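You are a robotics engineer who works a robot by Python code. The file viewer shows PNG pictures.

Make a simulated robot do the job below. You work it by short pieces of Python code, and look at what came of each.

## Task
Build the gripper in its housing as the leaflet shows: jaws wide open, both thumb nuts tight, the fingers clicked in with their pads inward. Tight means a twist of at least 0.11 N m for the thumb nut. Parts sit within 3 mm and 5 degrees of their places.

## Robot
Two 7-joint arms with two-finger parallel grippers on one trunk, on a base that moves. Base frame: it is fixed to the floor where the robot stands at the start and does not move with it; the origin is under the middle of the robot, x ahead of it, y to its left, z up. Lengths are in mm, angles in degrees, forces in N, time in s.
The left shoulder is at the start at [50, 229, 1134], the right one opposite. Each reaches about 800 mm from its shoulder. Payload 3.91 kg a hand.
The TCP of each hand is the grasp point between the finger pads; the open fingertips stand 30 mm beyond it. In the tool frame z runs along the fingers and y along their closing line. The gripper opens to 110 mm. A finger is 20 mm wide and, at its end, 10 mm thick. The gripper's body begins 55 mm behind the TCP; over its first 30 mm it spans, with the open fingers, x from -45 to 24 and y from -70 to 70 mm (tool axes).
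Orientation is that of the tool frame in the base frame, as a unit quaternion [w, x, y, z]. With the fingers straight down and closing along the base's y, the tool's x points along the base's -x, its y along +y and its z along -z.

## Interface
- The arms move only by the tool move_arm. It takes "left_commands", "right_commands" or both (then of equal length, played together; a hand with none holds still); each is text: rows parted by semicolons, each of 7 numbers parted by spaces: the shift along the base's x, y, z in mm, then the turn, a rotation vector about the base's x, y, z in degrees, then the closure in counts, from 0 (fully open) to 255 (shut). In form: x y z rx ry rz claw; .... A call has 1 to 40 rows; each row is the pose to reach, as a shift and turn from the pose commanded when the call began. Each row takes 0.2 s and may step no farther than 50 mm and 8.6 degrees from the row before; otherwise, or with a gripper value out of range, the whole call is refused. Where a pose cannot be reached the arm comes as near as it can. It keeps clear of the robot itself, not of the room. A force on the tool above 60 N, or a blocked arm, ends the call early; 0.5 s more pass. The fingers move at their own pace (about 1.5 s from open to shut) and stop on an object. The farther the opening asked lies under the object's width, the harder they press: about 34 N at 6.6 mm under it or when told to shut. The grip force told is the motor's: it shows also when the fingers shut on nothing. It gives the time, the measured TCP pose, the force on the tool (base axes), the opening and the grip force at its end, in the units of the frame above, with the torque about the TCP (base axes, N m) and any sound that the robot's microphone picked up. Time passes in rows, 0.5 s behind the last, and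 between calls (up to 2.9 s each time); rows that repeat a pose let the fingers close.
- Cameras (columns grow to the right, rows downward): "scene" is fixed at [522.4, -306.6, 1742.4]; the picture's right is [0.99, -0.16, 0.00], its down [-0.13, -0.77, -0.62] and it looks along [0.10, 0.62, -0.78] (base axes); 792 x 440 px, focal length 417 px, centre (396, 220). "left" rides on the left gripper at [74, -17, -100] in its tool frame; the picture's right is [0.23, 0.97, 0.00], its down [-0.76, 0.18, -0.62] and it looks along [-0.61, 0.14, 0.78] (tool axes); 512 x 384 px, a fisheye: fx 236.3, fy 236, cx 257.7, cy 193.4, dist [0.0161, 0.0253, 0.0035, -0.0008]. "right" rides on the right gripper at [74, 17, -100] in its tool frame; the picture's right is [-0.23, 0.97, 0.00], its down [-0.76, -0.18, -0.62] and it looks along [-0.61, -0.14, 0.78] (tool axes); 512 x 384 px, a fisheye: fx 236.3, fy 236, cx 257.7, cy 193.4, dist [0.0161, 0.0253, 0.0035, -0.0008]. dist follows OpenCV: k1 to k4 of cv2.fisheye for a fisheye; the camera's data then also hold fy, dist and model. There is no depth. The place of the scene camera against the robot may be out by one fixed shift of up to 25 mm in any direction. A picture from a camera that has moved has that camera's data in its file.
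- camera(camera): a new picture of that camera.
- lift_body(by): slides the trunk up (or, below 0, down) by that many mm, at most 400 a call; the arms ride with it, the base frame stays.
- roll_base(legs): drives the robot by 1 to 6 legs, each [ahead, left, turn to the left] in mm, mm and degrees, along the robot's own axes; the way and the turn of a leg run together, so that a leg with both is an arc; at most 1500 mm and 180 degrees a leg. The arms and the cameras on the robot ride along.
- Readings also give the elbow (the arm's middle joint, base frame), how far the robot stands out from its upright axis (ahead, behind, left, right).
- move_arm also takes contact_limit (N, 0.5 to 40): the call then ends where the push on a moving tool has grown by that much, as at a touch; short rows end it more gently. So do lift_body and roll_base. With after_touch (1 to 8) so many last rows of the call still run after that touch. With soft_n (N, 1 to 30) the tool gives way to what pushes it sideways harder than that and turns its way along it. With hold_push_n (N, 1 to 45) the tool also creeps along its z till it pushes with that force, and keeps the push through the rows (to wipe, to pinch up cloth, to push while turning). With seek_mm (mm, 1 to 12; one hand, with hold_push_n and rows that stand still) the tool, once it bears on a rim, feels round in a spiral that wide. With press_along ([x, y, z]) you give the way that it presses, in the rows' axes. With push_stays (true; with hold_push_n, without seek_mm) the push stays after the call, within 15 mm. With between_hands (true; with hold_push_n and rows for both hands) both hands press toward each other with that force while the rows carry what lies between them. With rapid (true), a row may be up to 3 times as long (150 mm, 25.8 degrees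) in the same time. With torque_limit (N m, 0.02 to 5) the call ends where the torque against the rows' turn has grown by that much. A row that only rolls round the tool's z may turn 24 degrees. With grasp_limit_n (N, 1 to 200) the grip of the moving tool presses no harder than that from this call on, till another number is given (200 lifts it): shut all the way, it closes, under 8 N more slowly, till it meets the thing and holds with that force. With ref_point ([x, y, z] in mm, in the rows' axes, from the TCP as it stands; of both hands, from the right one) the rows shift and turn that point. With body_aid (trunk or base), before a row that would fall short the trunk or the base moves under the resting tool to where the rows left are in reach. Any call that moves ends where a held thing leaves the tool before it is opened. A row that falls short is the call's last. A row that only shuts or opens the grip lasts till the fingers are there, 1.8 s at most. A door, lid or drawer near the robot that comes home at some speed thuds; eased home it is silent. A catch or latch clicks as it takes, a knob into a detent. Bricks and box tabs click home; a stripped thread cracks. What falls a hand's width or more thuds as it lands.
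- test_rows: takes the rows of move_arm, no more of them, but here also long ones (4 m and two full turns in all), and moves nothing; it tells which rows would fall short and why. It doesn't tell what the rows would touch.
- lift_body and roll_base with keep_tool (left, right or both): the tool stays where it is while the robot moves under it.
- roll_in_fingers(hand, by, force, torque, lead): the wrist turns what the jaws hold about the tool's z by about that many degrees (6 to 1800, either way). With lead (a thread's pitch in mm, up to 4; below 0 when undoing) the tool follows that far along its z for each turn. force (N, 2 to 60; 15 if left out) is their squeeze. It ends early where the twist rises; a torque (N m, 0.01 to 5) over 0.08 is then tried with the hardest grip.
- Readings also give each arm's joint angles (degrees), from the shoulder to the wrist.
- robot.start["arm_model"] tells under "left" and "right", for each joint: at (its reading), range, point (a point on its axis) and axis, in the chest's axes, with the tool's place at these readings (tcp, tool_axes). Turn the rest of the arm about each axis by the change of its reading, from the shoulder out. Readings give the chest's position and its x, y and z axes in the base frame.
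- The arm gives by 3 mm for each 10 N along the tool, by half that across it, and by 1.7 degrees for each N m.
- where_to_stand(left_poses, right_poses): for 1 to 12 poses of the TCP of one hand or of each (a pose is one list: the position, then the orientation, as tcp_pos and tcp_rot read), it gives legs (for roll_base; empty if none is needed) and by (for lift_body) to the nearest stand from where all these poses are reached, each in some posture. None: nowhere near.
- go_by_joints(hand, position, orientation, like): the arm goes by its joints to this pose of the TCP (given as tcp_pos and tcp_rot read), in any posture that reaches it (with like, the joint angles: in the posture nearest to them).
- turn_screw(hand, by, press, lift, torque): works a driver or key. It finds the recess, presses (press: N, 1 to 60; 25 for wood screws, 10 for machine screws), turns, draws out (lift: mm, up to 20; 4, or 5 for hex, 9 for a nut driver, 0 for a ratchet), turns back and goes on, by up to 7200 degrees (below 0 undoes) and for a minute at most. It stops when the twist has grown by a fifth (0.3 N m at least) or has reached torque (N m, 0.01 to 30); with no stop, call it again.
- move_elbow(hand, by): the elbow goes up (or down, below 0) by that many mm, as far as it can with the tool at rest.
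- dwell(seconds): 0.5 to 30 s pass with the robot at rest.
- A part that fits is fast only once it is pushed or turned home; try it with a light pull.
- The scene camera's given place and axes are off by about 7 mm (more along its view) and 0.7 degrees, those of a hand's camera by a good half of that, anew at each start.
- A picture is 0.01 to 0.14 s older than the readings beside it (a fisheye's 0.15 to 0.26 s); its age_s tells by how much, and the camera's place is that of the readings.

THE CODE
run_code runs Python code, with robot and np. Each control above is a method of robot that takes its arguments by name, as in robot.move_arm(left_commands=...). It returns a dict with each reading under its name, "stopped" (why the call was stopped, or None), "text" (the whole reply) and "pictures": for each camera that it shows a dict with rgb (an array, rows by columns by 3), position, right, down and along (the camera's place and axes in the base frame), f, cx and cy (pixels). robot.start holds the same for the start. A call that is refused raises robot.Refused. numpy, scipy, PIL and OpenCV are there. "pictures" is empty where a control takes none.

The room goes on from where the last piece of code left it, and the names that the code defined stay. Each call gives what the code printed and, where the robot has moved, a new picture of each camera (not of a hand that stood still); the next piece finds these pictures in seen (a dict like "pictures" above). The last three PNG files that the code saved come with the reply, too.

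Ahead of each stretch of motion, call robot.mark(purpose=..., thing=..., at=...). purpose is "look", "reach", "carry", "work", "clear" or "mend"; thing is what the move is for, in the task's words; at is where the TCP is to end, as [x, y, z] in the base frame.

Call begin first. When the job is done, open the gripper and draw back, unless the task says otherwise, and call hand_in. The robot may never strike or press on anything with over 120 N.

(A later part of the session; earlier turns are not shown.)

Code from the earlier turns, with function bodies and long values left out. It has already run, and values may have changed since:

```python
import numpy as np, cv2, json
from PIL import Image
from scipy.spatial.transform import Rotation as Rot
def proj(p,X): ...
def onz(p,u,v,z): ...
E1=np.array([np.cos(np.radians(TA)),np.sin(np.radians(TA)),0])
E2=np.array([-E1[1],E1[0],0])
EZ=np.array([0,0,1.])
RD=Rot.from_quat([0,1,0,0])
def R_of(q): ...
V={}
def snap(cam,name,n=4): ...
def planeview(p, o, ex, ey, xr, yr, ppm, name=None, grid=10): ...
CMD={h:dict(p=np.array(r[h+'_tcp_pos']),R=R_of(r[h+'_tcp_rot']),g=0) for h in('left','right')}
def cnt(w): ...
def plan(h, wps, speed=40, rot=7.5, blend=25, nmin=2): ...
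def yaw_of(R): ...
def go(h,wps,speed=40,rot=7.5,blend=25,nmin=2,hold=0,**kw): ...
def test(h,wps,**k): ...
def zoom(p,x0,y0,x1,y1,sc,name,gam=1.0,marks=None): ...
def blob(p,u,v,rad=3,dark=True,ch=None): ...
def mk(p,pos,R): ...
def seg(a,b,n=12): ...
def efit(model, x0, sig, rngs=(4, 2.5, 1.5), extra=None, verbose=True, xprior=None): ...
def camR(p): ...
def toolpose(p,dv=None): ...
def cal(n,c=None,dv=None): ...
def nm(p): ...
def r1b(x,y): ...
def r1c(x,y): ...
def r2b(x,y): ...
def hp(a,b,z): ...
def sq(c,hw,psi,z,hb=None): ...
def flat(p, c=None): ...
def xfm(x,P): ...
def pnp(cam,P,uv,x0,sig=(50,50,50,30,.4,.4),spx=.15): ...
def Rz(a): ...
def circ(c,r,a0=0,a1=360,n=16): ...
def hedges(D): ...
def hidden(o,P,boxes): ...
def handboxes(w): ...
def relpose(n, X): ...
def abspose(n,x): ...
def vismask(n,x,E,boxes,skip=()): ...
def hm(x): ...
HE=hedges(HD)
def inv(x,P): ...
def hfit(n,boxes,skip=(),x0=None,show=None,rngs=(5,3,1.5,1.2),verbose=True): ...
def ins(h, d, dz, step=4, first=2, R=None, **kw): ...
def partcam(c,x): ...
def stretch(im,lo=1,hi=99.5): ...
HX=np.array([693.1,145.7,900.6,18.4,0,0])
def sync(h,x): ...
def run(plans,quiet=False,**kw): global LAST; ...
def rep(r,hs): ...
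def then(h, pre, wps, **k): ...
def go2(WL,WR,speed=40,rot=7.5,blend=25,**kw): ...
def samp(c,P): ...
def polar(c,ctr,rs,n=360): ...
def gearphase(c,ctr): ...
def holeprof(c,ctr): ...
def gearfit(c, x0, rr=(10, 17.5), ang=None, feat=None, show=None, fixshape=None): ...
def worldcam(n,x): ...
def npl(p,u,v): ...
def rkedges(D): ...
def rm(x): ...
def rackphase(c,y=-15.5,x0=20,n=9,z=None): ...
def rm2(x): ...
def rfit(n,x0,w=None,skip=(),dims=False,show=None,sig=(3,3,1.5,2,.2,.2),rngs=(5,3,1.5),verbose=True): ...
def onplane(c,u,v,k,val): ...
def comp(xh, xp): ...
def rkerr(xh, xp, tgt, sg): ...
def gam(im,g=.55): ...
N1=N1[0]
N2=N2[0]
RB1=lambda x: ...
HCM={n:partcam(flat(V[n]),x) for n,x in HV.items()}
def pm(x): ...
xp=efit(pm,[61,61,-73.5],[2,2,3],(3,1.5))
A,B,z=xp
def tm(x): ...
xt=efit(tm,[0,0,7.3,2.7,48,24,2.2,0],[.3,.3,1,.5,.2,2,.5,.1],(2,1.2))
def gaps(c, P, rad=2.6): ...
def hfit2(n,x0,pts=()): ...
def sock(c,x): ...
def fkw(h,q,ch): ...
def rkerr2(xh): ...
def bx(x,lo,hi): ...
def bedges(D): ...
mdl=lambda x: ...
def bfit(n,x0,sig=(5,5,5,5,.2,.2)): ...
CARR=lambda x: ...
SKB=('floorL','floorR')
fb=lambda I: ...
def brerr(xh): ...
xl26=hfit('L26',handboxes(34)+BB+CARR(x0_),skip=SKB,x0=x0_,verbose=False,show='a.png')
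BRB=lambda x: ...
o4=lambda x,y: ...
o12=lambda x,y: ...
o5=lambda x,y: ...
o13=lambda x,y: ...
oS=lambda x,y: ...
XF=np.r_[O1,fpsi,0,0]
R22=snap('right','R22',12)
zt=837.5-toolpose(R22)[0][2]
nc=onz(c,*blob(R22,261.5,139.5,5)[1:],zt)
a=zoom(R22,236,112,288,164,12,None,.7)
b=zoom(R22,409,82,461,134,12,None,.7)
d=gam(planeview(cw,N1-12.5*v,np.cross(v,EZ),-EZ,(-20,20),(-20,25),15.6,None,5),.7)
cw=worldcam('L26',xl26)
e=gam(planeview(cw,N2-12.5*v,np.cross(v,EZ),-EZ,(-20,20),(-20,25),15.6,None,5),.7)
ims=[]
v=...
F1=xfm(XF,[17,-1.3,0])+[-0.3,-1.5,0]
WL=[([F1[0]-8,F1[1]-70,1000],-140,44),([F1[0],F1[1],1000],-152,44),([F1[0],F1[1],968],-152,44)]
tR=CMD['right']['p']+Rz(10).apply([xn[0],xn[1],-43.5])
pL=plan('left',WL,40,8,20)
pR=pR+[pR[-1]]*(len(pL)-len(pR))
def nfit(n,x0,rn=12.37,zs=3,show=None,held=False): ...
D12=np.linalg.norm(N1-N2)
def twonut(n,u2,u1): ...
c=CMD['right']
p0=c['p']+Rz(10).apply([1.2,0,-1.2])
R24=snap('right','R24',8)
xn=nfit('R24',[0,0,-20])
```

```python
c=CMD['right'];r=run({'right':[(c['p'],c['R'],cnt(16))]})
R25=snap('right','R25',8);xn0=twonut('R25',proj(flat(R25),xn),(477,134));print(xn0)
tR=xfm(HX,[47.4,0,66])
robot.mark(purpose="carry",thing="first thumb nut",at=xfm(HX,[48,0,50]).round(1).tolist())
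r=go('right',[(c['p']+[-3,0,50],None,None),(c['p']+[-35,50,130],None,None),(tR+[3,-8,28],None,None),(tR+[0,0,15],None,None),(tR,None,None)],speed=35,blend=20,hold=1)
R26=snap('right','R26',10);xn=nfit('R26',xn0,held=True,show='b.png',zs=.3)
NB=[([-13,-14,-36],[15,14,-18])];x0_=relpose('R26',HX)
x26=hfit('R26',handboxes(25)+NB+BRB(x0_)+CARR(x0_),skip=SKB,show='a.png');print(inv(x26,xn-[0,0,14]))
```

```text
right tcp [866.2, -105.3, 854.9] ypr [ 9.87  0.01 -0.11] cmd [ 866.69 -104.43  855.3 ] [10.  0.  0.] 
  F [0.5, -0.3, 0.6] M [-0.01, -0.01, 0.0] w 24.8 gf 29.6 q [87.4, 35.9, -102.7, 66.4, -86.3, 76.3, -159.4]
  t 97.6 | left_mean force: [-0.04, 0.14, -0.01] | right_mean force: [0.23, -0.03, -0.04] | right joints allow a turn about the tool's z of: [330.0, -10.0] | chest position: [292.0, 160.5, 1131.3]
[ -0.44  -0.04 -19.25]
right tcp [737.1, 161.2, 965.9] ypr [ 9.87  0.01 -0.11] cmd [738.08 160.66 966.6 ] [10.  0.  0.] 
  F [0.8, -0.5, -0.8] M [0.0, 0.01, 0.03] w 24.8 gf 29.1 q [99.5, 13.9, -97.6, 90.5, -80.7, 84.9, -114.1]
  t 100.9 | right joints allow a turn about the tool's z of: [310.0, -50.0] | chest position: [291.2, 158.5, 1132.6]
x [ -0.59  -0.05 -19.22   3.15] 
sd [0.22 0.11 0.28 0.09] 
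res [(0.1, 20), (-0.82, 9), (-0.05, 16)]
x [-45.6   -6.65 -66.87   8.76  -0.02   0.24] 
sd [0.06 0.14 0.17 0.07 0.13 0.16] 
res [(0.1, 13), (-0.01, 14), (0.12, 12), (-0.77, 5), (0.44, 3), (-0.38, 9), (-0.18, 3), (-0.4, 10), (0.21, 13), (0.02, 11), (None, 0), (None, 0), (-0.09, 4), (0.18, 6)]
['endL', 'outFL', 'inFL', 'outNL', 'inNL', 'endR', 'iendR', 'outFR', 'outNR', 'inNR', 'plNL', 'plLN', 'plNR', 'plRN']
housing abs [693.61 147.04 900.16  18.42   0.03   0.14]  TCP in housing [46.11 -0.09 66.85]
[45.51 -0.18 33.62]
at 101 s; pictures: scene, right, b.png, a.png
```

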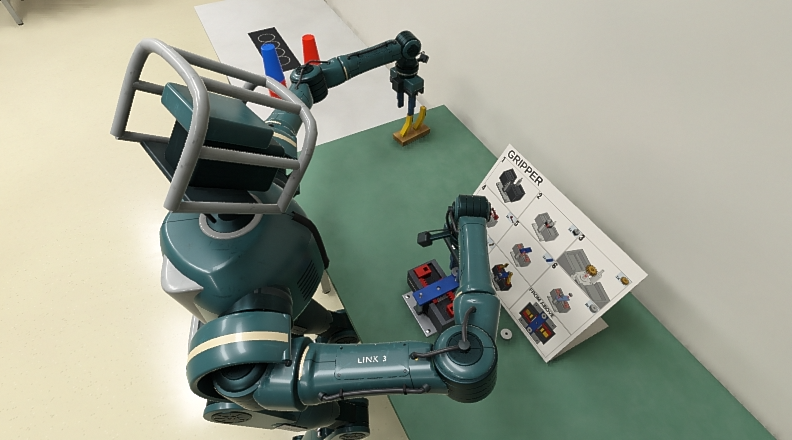

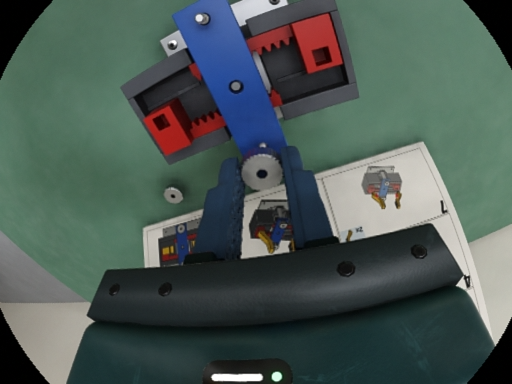

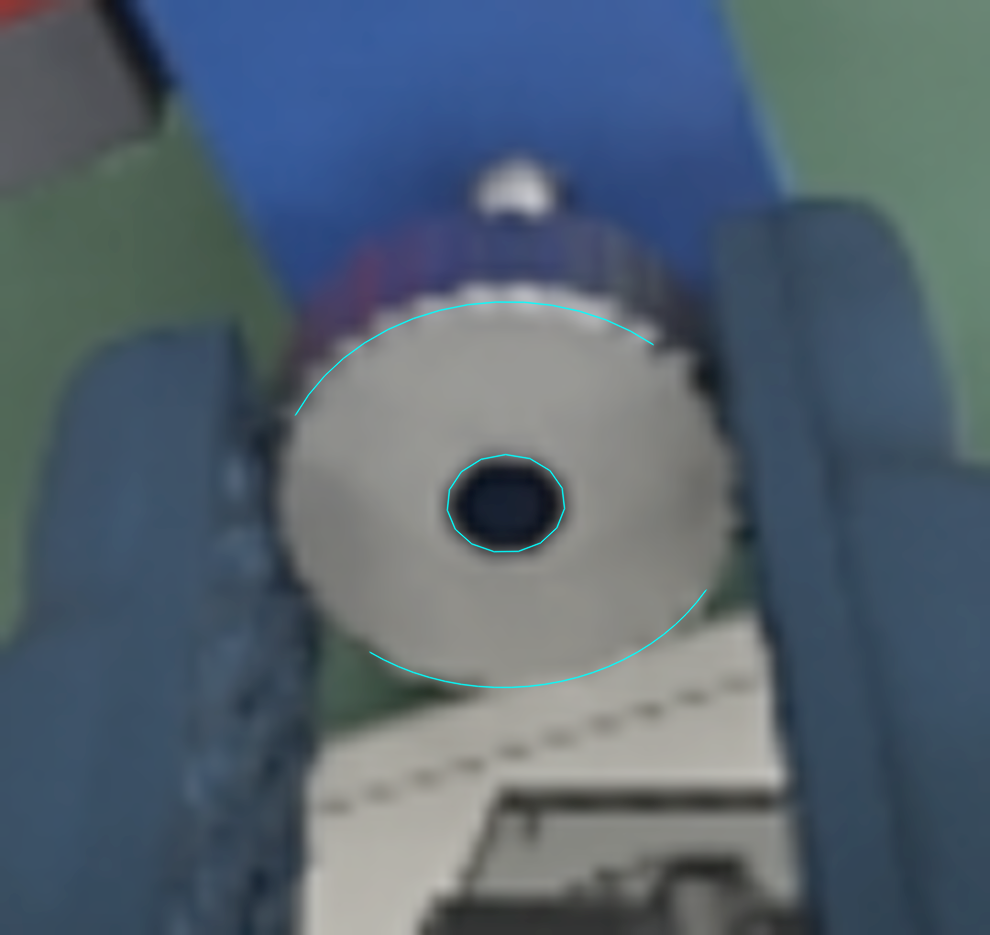

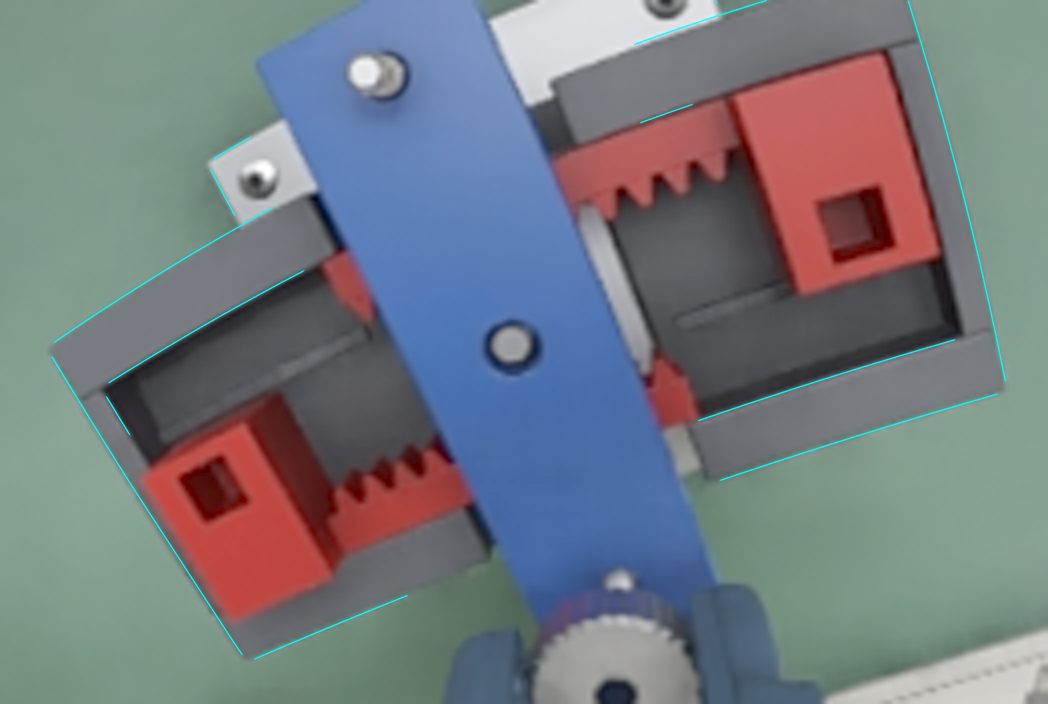

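```python
xn=onz(flat(R26),*proj(flat(R26),xn),-19.5);NP=xn-[0,0,14.5];print(xn)
HE['shaft']=circ(xt[:3],xt[3],n=12);HE['studN']=circ([-48.05,0,22.4],2.05,n=12)
SKN=SKB+('plNL','plLN','plNR','plRN','inNL','iendL','iendR','outNL')
def nview(n,w=25,skip=SKN,show=None):
    snap('right',n,8);x0_=relpose(n,HX);return hfit(n,handboxes(w)+NB+[bx(x0_,[-61,-18,0],[61,18,5])]+CARR(x0_),skip=skip,verbose=False,show=show)
x26=nview('R26');ST=np.array([48.05,0,0]);e=inv(x26,NP)-ST;print(e);sync('right',x26)
r=go('right',[(CMD['right']['p']+Rz(18.4).apply([-e[0],-e[1],26-e[2]]),None,None)],speed=10,hold=1)
x27=nview('R27');e=inv(x27,NP)-ST;print(e,x27)
```

```text
[ -0.41  -0.08 -19.5 ]
housing abs [693.62 147.07 900.12  18.4    0.11   0.05]  TCP in housing [45.99 -0.2  66.95]
[-2.44 -0.31 32.95]
right tcp [740.3, 161.8, 958.4] ypr [ 9.87  0.01 -0.11] cmd [739.03 161.09 960.6 ] [10.  0.  0.] 
  F [1.0, 0.6, 0.0] M [-0.03, -0.01, -0.02] w 24.8 gf 29.0 q [98.8, 13.5, -98.0, 89.7, -81.3, 84.4, -114.4]
  t 101.8 | right joints allow a turn about the tool's z of: [310.0, -50.0] | chest position: [291.2, 158.5, 1132.5]
housing abs [693.55 146.76 898.85  18.58   0.14  -0.01]  TCP in housing [49.3  -0.06 61.68]
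[ 0.79 -0.14 27.68] [-48.68  -7.35 -61.73   8.78  -0.06   0.1 ]
at 102 s; pictures: scene, right
```

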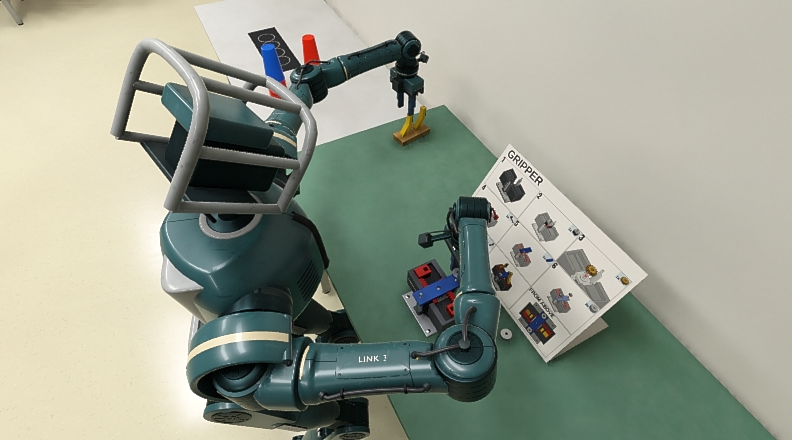

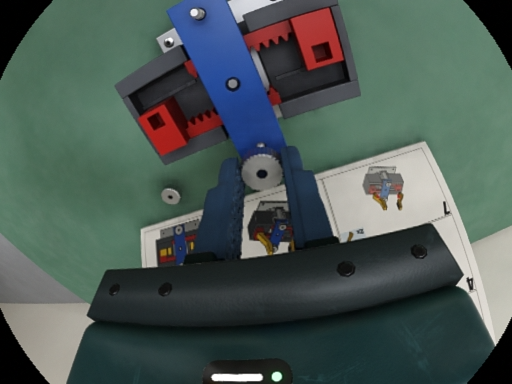

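```python
sync('right',x27)
r=ins('right',Rz(18.4).apply([-e[0],-e[1],-2]),-18,step=2,first=2,contact_limit=3)
x28=nview('R28',show='a.png');e=inv(x28,NP)-ST;print(e,x28);xn2=nfit('R28',xn,held=True,show='b.png',zs=.01)
```

```text
right tcp [738.0, 161.7, 947.6] ypr [ 9.87  0.01 -0.11] cmd [739.1  161.08 947.58] [10.  0.  0.] 
  F [-0.2, -0.6, 0.6] M [0.01, 0.01, 0.01] w 24.8 gf 28.9 q [97.7, 13.6, -98.7, 90.0, -82.4, 83.3, -114.2]
  t 104.2 | right joints allow a turn about the tool's z of: [290.0, -50.0] | chest position: [291.2, 158.5, 1132.5] | stopped in row 9 (right hand): the force on the tool changed by as much as was asked; the commanded pose now lies on the row's line, as far along as the tool got
housing abs [692.26 145.05 901.79  18.53   0.14   0.01]  TCP in housing [48.4  -0.19 48.19]
[-0.09 -0.3  14.2 ] [-47.86  -7.04 -48.22   8.76  -0.03   0.16]
x [ -0.33  -0.09 -19.5    3.12] 
sd [0.08 0.09 0.01 0.09] 
res [(-0.01, 24), (0.22, 5), (-0.02, 15)]
at 104 s; pictures: scene, right, a.png, b.png
```

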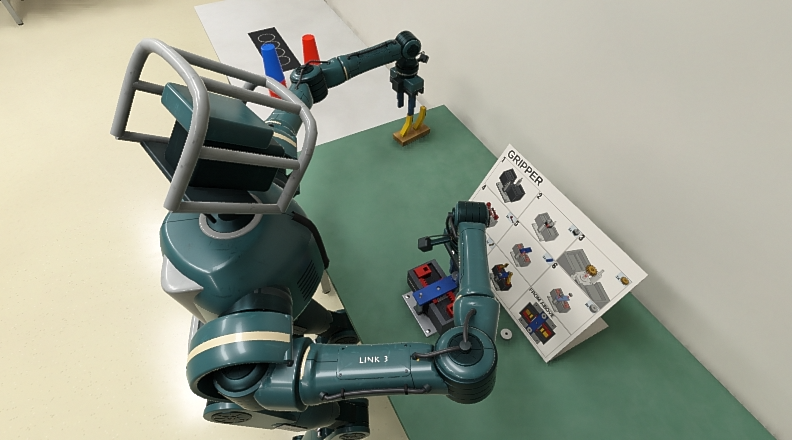

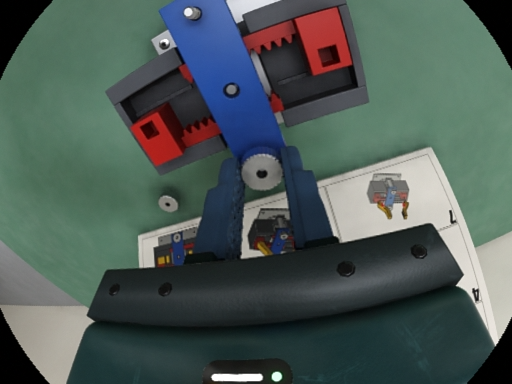

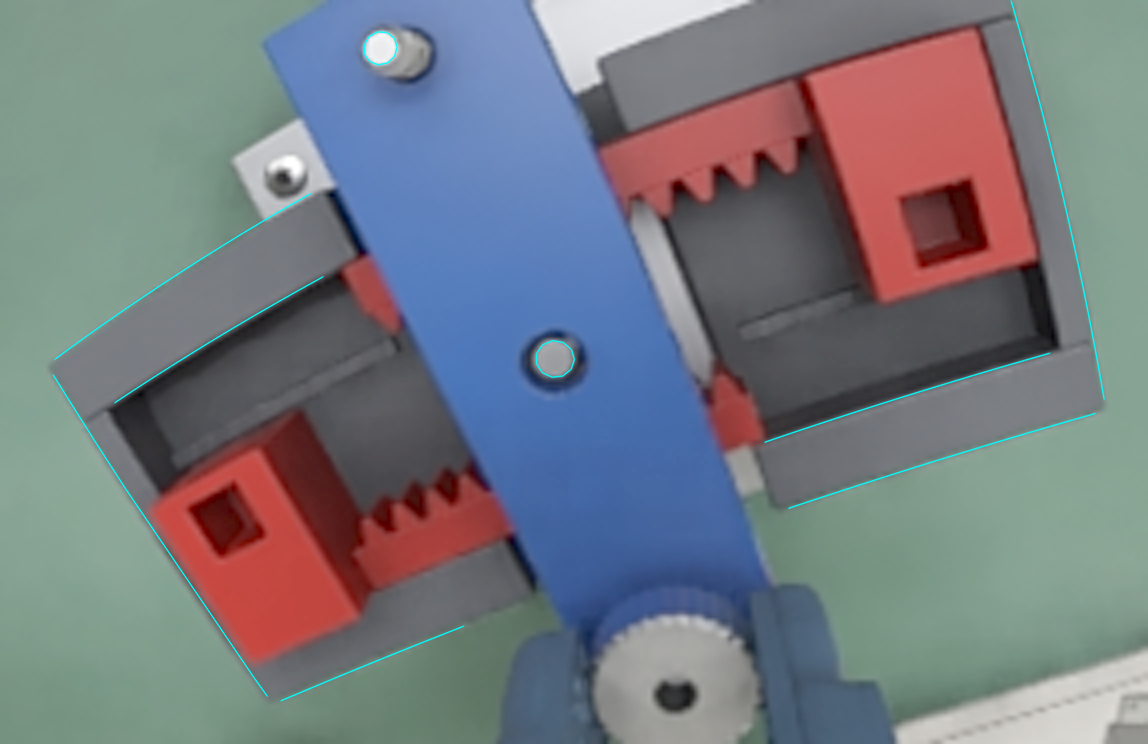

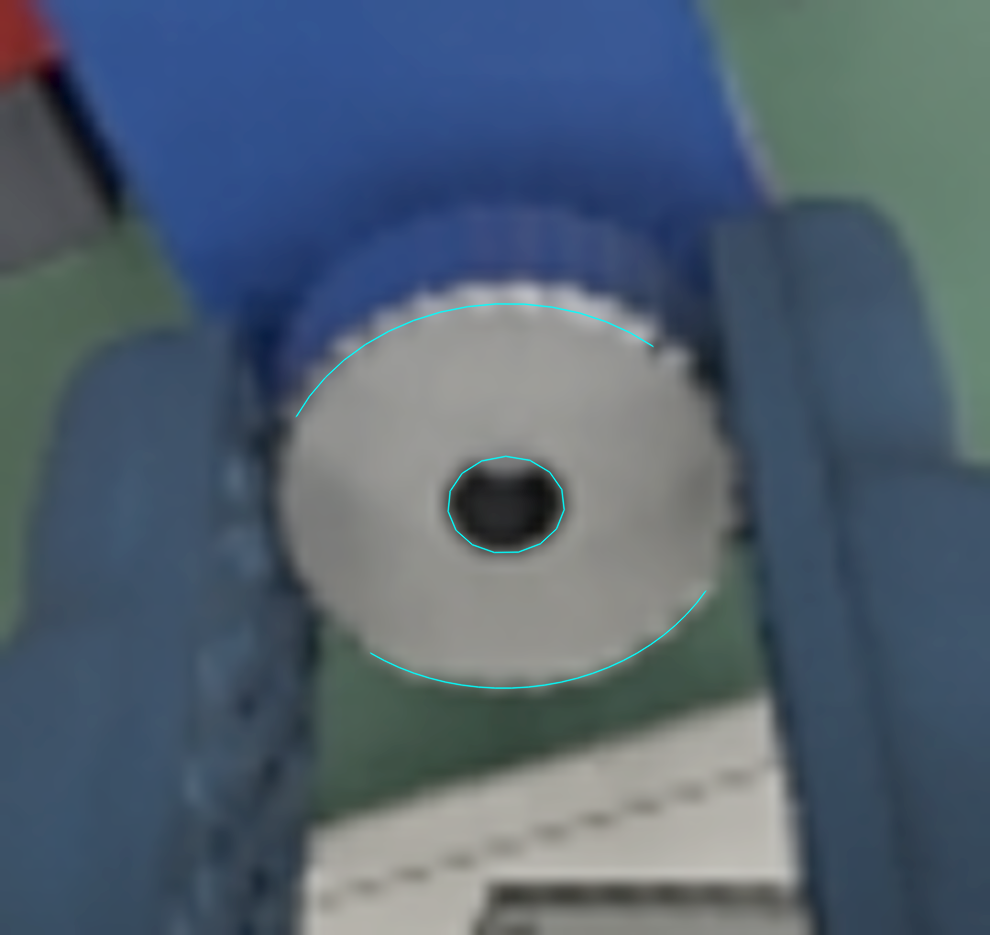

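```python
robot.mark(purpose="work",thing="first thumb nut",at=xfm(HX,[48,0,44]).round(1).tolist())
r=robot.roll_in_fingers(hand='right',by=360,force=15,torque=0.18,lead=1.0)
def resync(h,r): CMD[h].update(p=np.array(r[h+'_tcp_pos']),R=R_of(r[h+'_tcp_rot']),g=cnt(r[h+'_gripper_width']))
resync('right',r);rep(r,['right'])
def nutz(n,x,st,z0=27):
    hc=partcam(flat(V[n]),x);v=st[:2]-hc['position'][:2];a=np.degrees(np.arctan2(v[1],v[0]))
    mdl=lambda y:[(hc,circ(y[:3],12.37,a-60,a+60,24))]
    y=efit(mdl,[st[0],st[1],z0],[.1,.1,5],(5,2,1.2));u=proj(hc,y).astype(int)
    zoom(hc,u[0]-45,u[1]-45,u[0]+45,u[1]+40,11,'b.png',.7,[circ(y,12.37,n=40),circ(y,3.1)]);return y[2]
x29=nview('R29',w=33,show='a.png');print(nutz('R29',x29,ST))
```

```text
right tcp [738.5, 161.8, 946.3] ypr [-170.24    0.1     0.12] cmd [738.5 161.8 946.3] [-170.24    0.1     0.12] 
  F [0.8, 0.4, 0.4] M [-0.02, 0.02, 0.02] w 39.0 gf 0.0 q [97.7, 13.7, -98.7, 90.4, -82.6, 83.2, 66.2]
  t 116.3 | left_mean force: [0.08, -0.12, -0.1] | right_mean force: [-0.39, -0.3, 0.42] | chest position: [292.3, 160.3, 1131.6] | fingers rolled: 360.0 | strokes: 3
housing abs [691.79 145.6  902.77  18.49  -0.39   0.07]  TCP in housing [48.56 -0.09 46.51]
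x [48.08  0.09 26.03] 
sd [0.1  0.09 0.18] 
res [(0.0, 24)]
26.030484442376668
at 116 s; pictures: scene, right, a.png, b.png
```

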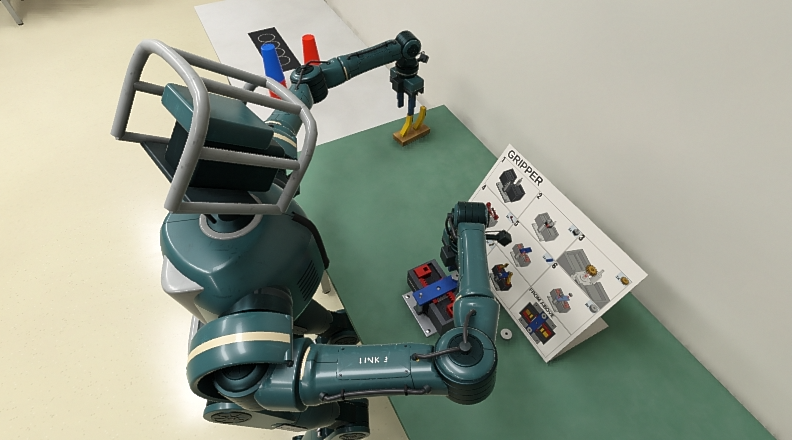

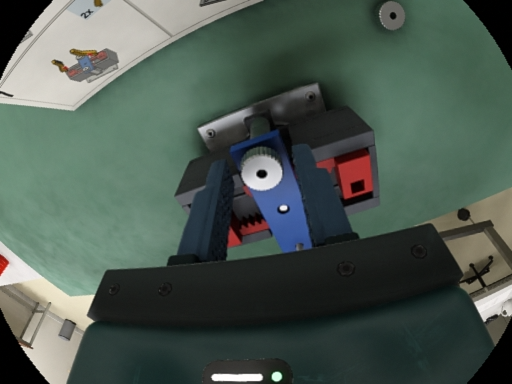

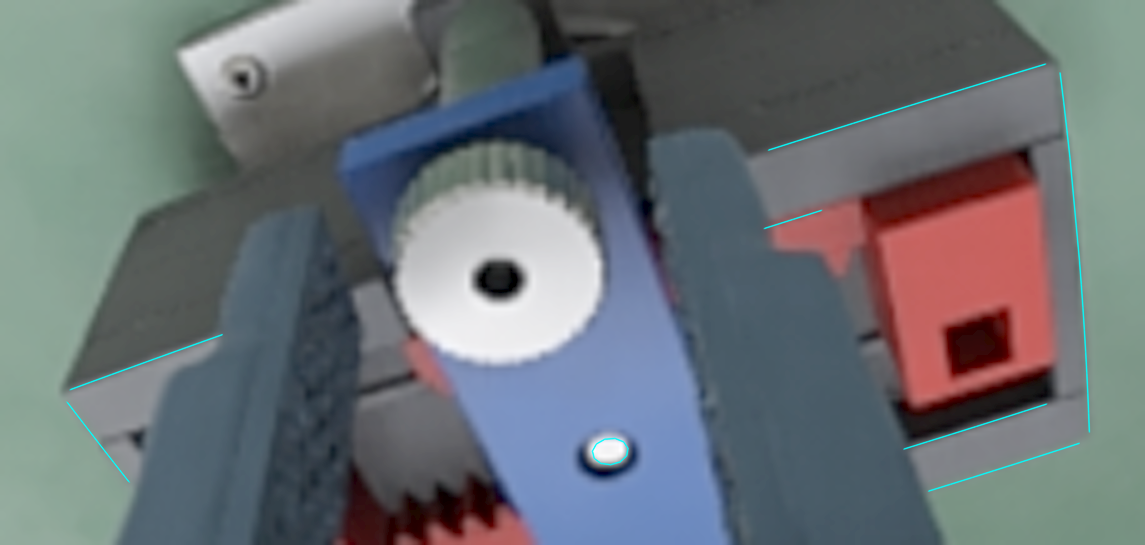

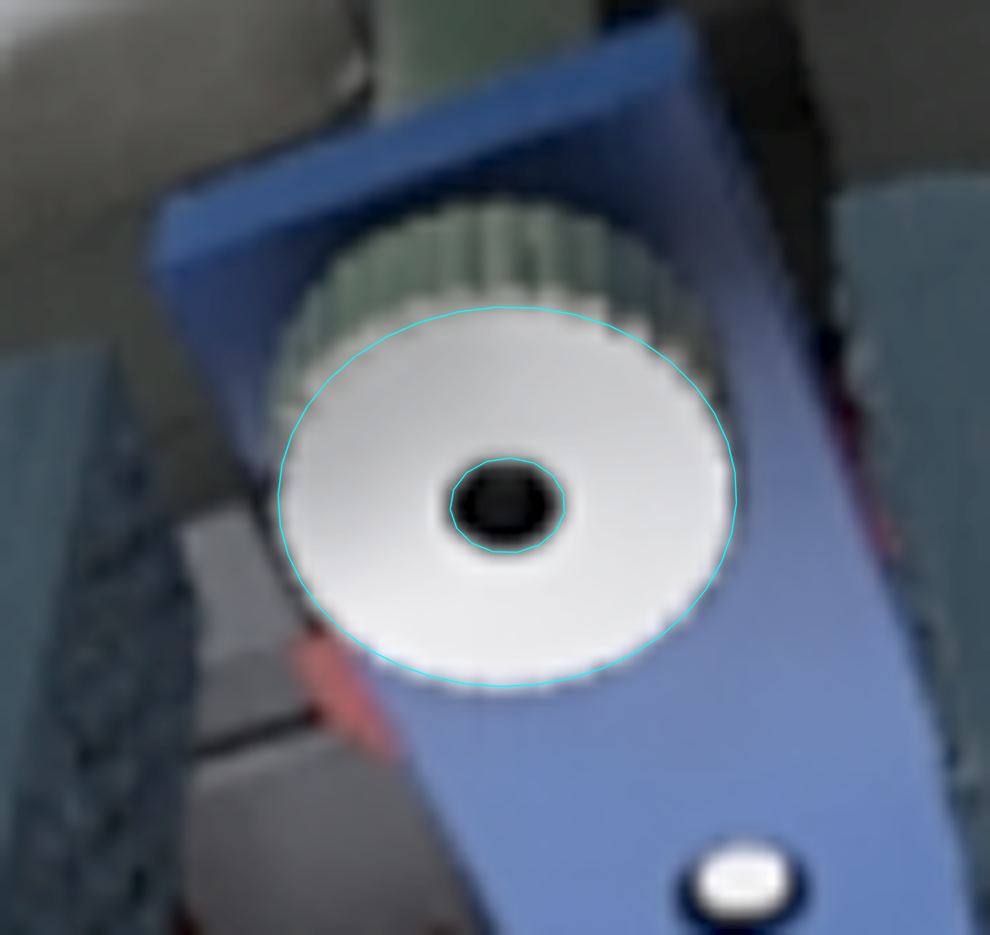

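```python
r=robot.roll_in_fingers(hand='right',by=1440,force=15,torque=0.18,lead=1.0)
resync('right',r);rep(r,['right']);print(r['stopped'])
x30=nview('R30',w=r['right_gripper_width'],show='a.png');print(nutz('R30',x30,ST,24))
```

```text
right tcp [739.4, 162.0, 942.3] ypr [-168.29   -0.71    0.16] cmd [739.4 162.  942.3] [-168.29   -0.71    0.16] 
  F [-0.1, 0.4, -0.5] M [-0.01, 0.0, 0.0] w 39.4 gf 0.1 q [87.9, 13.7, -86.9, 89.5, -91.5, 93.1, 64.2]
  t 166.2 | left_mean force: [-0.07, -0.14, 0.17] | right_mean force: [0.06, 0.21, -0.3] | chest position: [292.4, 160.2, 1131.6] | fingers rolled: 1136.0 | strokes: 9 | stopped: the twist at the wrist rose to the torque asked for
the twist at the wrist rose to the torque asked for
housing abs [693.29 145.3  901.07  18.53  -0.27  -0.03]  TCP in housing [49.15  0.1  44.16]
x [48.08  0.1  23.05] 
sd [0.1  0.09 0.18] 
res [(-0.01, 24)]
23.054867426041337
at 166 s; pictures: scene, a.png, b.png
```

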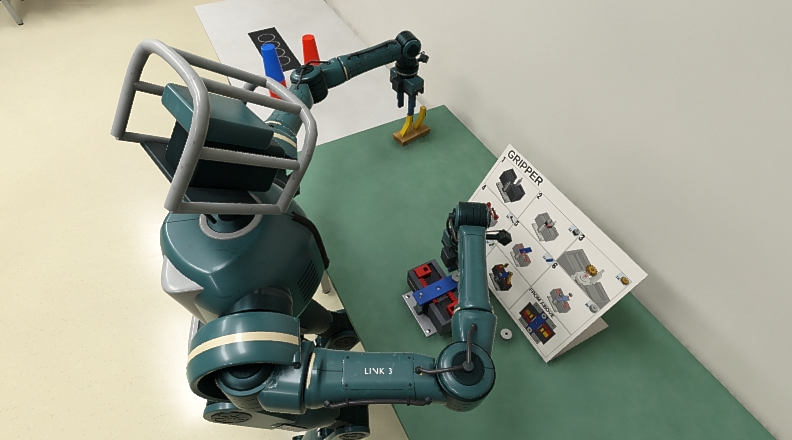

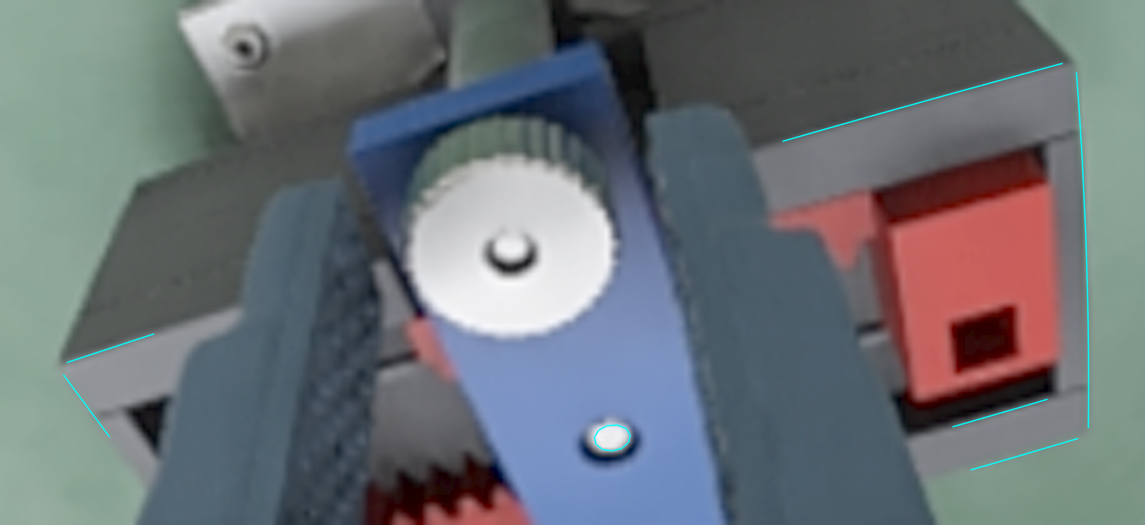

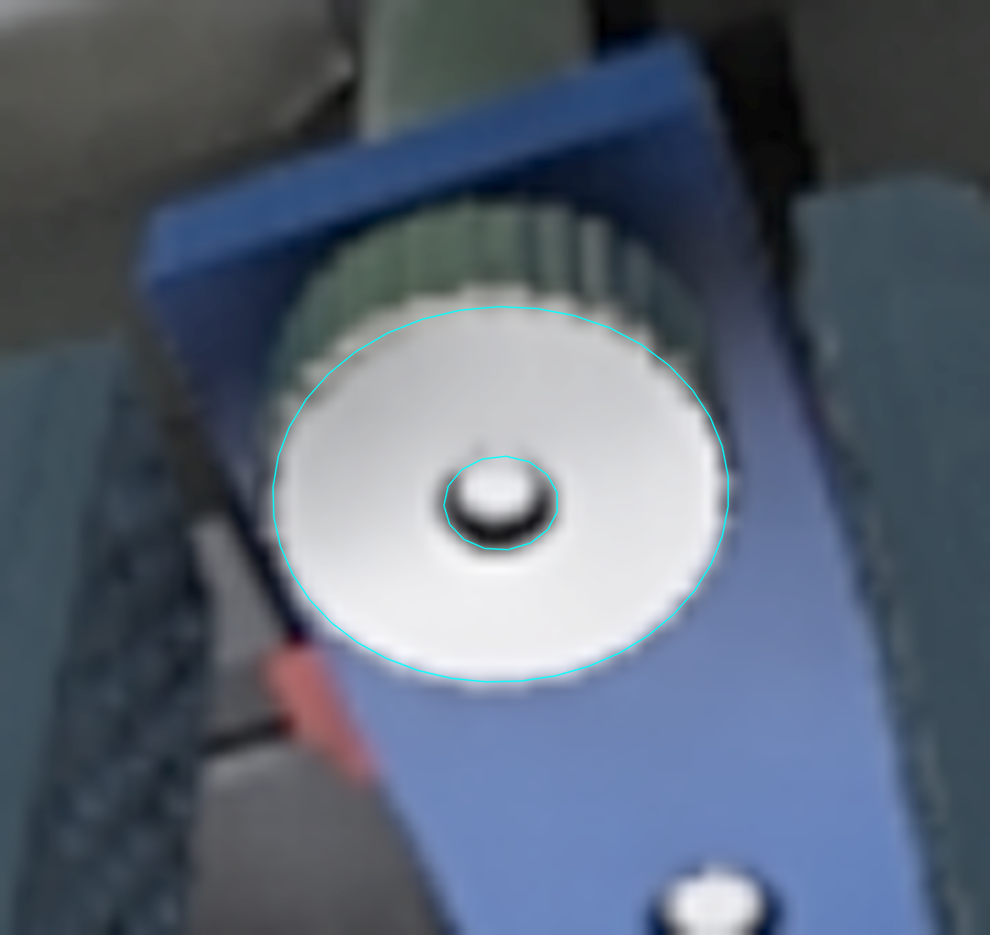

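```python
cS=cal('S0');sa2=lambda x,y:(cS,135*0+435+x/5,135+y/5)
ab=lambda P:np.array([P@E1,P@E2,P[2]])
print(ab(onz(*sa2(58,483),824)),ab(onz(*sa2(558,1141),824)),ab(N1))
for z in(1060,1080,1100,1120): print(ab(onz(*sa2(373,42),z)),ab(onz(*sa2(1066,699),z)))
# extent of the box on the hand's front, from the scene picture of the left hand at the start
T,Rt=toolpose(V['L0']);planeview(cS,T,[1,0,0],[0,0,-1],(-120,100),(-220,50),4,'a.png',20)
```

```text
[850.13 102.9  824.  ] [ 851.33 -317.92  824.  ] [ 807.49 -223.14  837.82]
[1023.07  125.21 1060.  ] [1024.08 -310.72 1060.  ]
[1004.64  108.25 1080.  ] [1005.62 -315.07 1080.  ]
[ 986.21   91.3  1100.  ] [ 987.17 -319.42 1100.  ]
[ 967.79   74.35 1120.  ] [ 968.71 -323.76 1120.  ]
at 166 s; pictures: a.png
```

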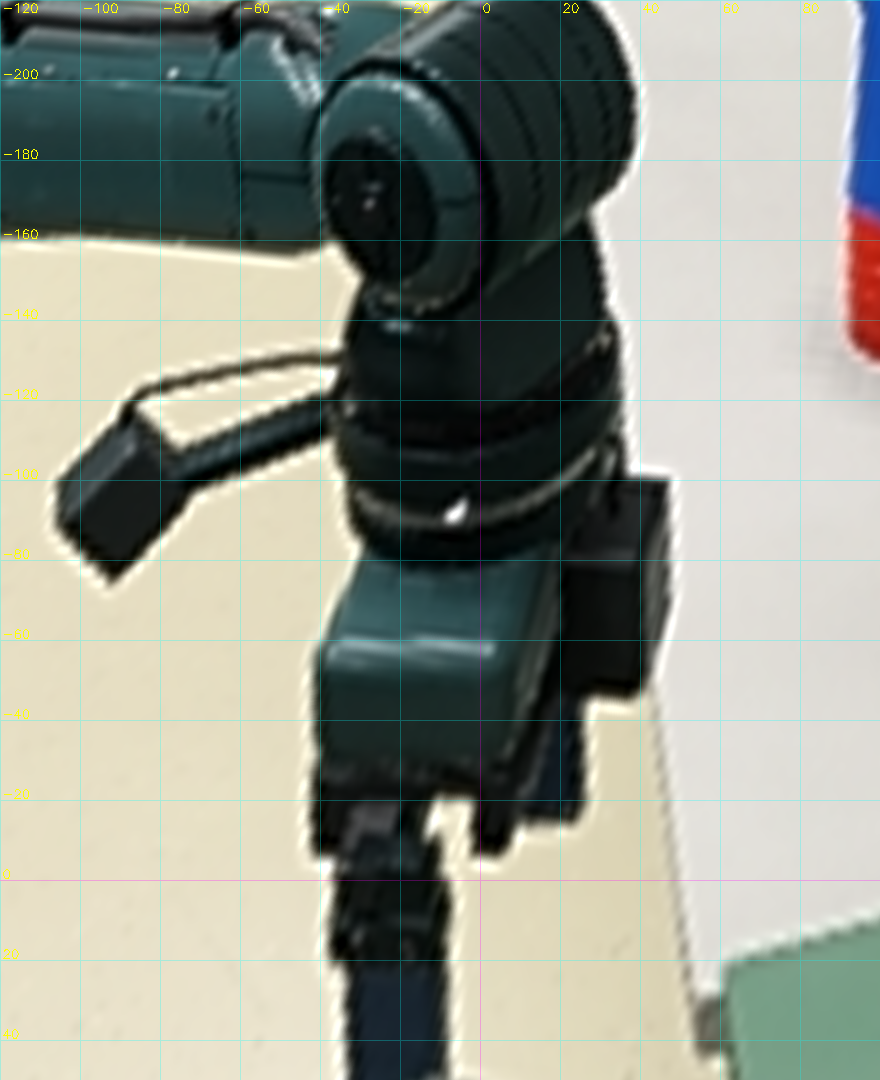

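```python
sync('right',x30);c=CMD['right']
robot.mark(purpose="reach",thing="second thumb nut",at=[837,43,857])
r=go('right',[(c['p']+[0,0,40],None,None),([765,130,990],-100,42),([N1[0]-3,N1[1]+5,975],8,44),([N1[0],N1[1],920],15,44),([N1[0],N1[1],862],15,42)],speed=35,rot=8.3,blend=20,hold=1)
R31=snap('right','R31',8)
def twonut1(n):
    c=flat(V[n]);T,Rt=toolpose(V[n]);U=Rot.from_euler('ZYX',np.r_[0,yaw_of(Rt)[1:]],degrees=True);cu=mk(c,U.apply(c['position']),U*camR(c));w=cal(n)
    a=onz(cu,*blob(V[n],*proj(w,N1),7.5)[1:],-20);b=onz(cu,*blob(V[n],*proj(w,N2),4.5)[1:],-20);k=D12/np.linalg.norm(a-b);o=cu['position'];return U.inv().apply(o+(a-o)*k)
print(twonut1('R31'));xn=nfit('R31',[0,0,-24],show='a.png')
```

```text
right tcp [835.8, 44.4, 860.7] ypr [14.93  0.11  0.01] cmd [836.64  43.15 862.  ] [15.  0.  0.] 
  F [0.3, 0.7, 0.1] M [0.03, -0.03, 0.01] w 42.3 gf 0.1 q [80.0, 23.5, -88.8, 73.6, -97.9, 84.7, -144.5]
  t 172.1 | right joints allow a turn about the tool's z of: [320.0, -20.0] | chest position: [292.4, 160.2, 1131.6]
[ -4.74   0.39 -22.39]
x [ -0.42  -0.32 -29.84   3.09] 
sd [0.43 0.11 0.68 0.1 ] 
res [(0.1, 24), (0.15, 16), (-0.06, 16)]
at 172 s; pictures: scene, right, a.png
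```

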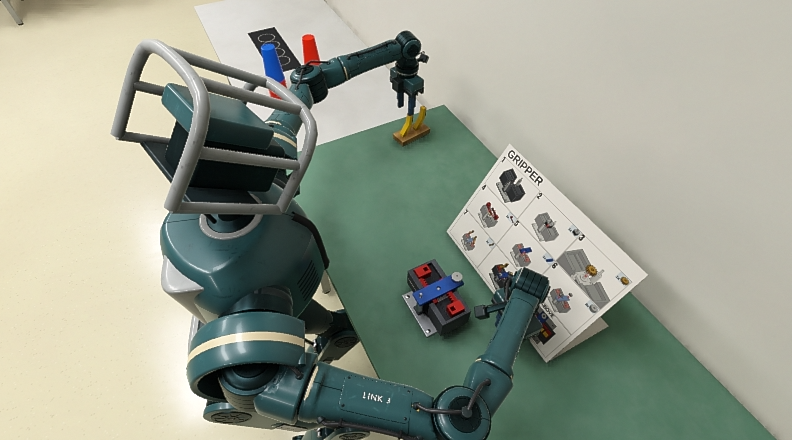

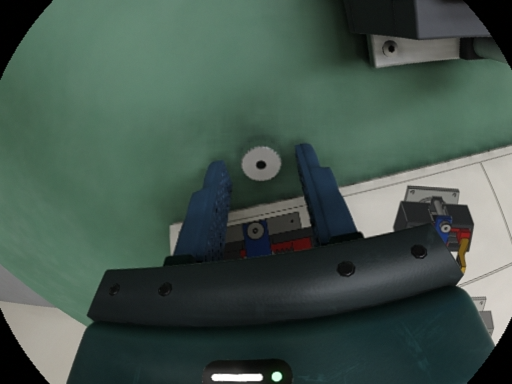

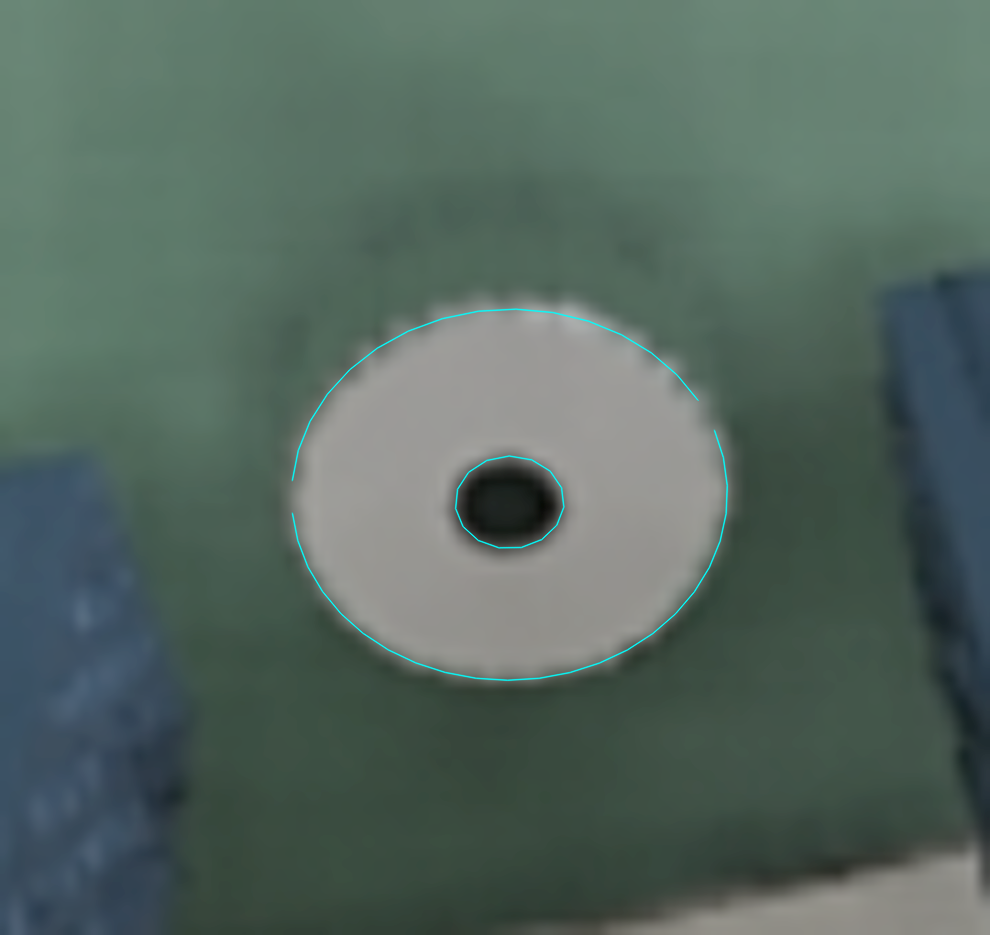

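```python
w=cal('R31');u_n=blob(R31,*proj(flat(R31),xn),7.5)[1:]
LN=[xfm(HX,seg([A,-58,xp[2]],[A,-20,xp[2]])),xfm(HX,seg([45,-B,xp[2]],[59,-B,xp[2]],6))]
sh=lambda x:mk(w,w['position']+x[:3],Rot.from_rotvec(x[3:],degrees=True)*camR(w))
dx=efit(lambda x:[(sh(x),ln,0,lambda I:I[...,0]) for ln in LN],np.zeros(6),[3,3,3,.15,.15,.15],(4,2),extra=lambda x:(proj(sh(x),N1)-u_n)/0.5)
T,Rt=toolpose(R31);rel=(Rt*RD.inv()).inv().apply(N1-T-dx[:3]);rel=onz(flat(R31),*u_n,rel[2]);print(rel)
zoom(sh(dx),350,20,470,85,10,'a.png',.7,LN)
rel=onz(flat(R31),*u_n,(rel[2]-28.2)/2);print(rel)
c=CMD['right'];p0=c['p']+Rz(15).apply(rel+[0,0,20])
r=go('right',[(p0,None,36)],speed=6,hold=1)
R32=snap('right','R32',8);xn=nfit('R32',[0,0,-20]);w=cal('R32');u_n=blob(R32,*proj(flat(R32),xn),7.5)[1:]
dx=efit(lambda x:[(sh(x),ln,0,lambda I:I[...,0]) for ln in LN],np.zeros(6),[3,3,3,.15,.15,.15],(4,2),extra=lambda x:(proj(sh(x),N1)-u_n)/0.5)
T,Rt=toolpose(R32);rel=(Rt*RD.inv()).inv().apply(N1-T-dx[:3]);rel=onz(flat(R32),*u_n,rel[2]);print(rel)
```

```text
x [ 0.38 -0.2   6.36 -0.05 -0.04  0.15] 
sd [0.42 0.45 0.54 0.15 0.15 0.11] 
res [(-0.04, 12), (0.04, 6)]
[ -0.09  -0.53 -30.11]
[ -0.66  -0.42 -29.16]
right tcp [834.1, 43.1, 851.3] ypr [14.93  0.11  0.01] cmd [836.11  42.58 852.84] [15.  0.  0.] 
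  F [-0.4, 1.0, 0.4] M [-0.01, 0.04, 0.0] w 35.1 gf 0.1 q [79.2, 23.5, -89.2, 73.3, -98.4, 83.8, -144.7]
  t 173.4 | right joints allow a turn about the tool's z of: [320.0, -20.0] | chest position: [292.4, 160.2, 1131.6]
x [  3.    -0.16 -16.74   3.21] 
sd [0.46 0.11 0.61 0.09] 
res [(-0.02, 24), (-0.33, 9), (-0.02, 16)]
x [-0.64 -0.21 -0.86 -0.07 -0.04  0.17] 
sd [0.38 0.42 0.46 0.14 0.15 0.11] 
res [(-0.08, 12), (0.19, 6)]
[  1.52   0.03 -14.64]
at 173 s; pictures: scene, right, a.png
```

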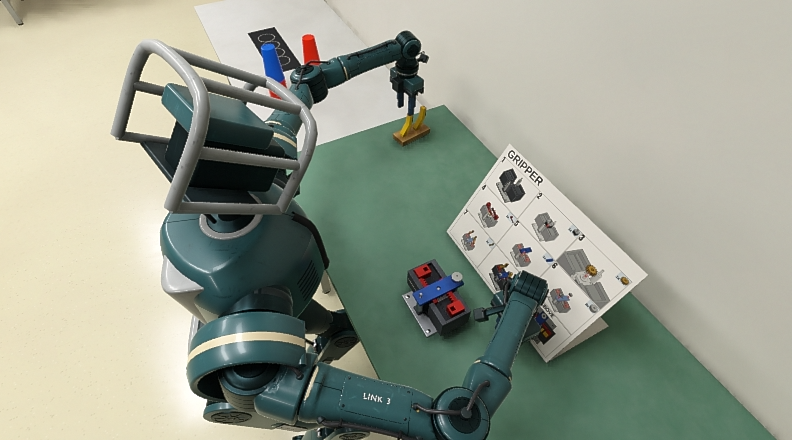

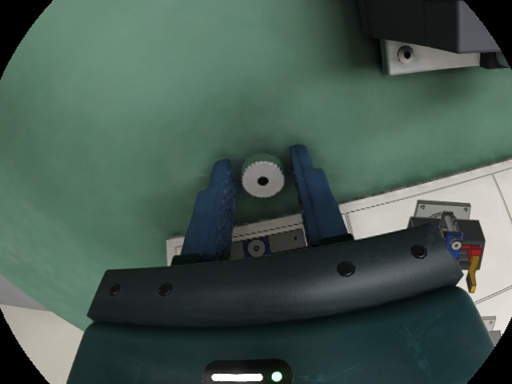

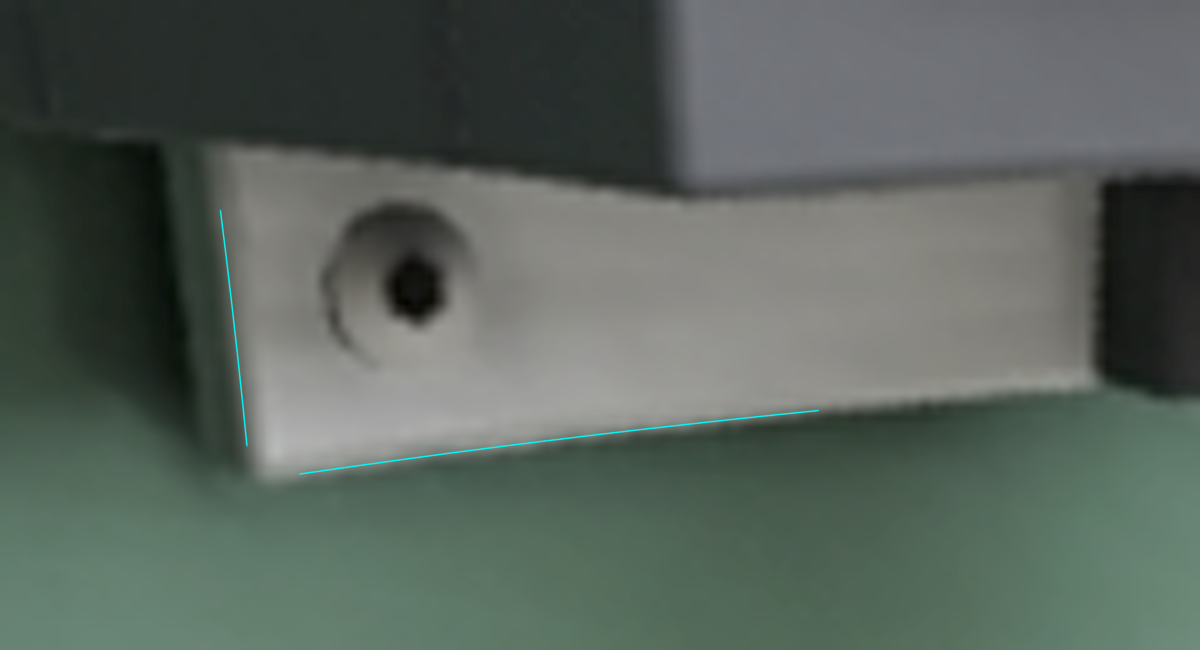

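```python
def nutrel(n):
    global w,u_n
    robot.dwell(seconds=0.5);snap('right',n,8);x=nfit(n,[0,0,-17]);w=cal(n);u_n=blob(V[n],*proj(flat(V[n]),x),7.5)[1:]
    dx=efit(lambda x:[(sh(x),ln,0,lambda I:I[...,0]) for ln in LN],np.zeros(6),[3,3,3,.15,.15,.15],(4,2),extra=lambda x:(proj(sh(x),N1)-u_n)/0.5,verbose=False)
    T,Rt=toolpose(V[n]);rel=(Rt*RD.inv()).inv().apply(N1-T-dx[:3]);rel=onz(flat(V[n]),*u_n,rel[2]);print(rel,dx,V[n]['age_s']);return rel
rel=nutrel('R33')
c=CMD['right'];p0=c['p']+Rz(15).apply(rel+[0,0,20])
r=run({'right':[(p0,c['R'],c['g'])]*2+[(p0,c['R'],cnt(16))]})
xn=nutrel('R34')
```

```text
x [  2.79  -0.06 -17.26   3.21] 
sd [0.45 0.11 0.61 0.09] 
res [(0.06, 24), (-0.08, 9), (-0.0, 16)]
[  1.28   0.14 -15.03] [-0.48 -0.32 -0.8  -0.08 -0.05  0.19] 0.207
right tcp [836.1, 44.4, 856.9] ypr [14.82  0.1   0.13] cmd [837.31  43.04 857.82] [15.  0.  0.] 
  F [-0.5, -0.1, -0.3] M [0.02, 0.0, 0.02] w 24.8 gf 29.3 q [79.7, 23.4, -88.9, 73.1, -98.1, 84.3, -144.8]
  t 175.0 | left_mean force: [-0.06, -0.02, 0.17] | right_mean force: [-0.24, 0.19, 0.18] | right joints allow a turn about the tool's z of: [320.0, -20.0] | chest position: [292.4, 160.2, 1131.6]
x [  1.52  -0.18 -22.8    3.17] 
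sd [0.46 0.12 0.68 0.09] 
res [(0.14, 24), (0.13, 9), (-0.0, 16)]
[  0.33   0.01 -21.04] [-1.07  0.42 -0.25 -0.03 -0.01  0.08] 0.209
at 176 s; pictures: scene, right
```

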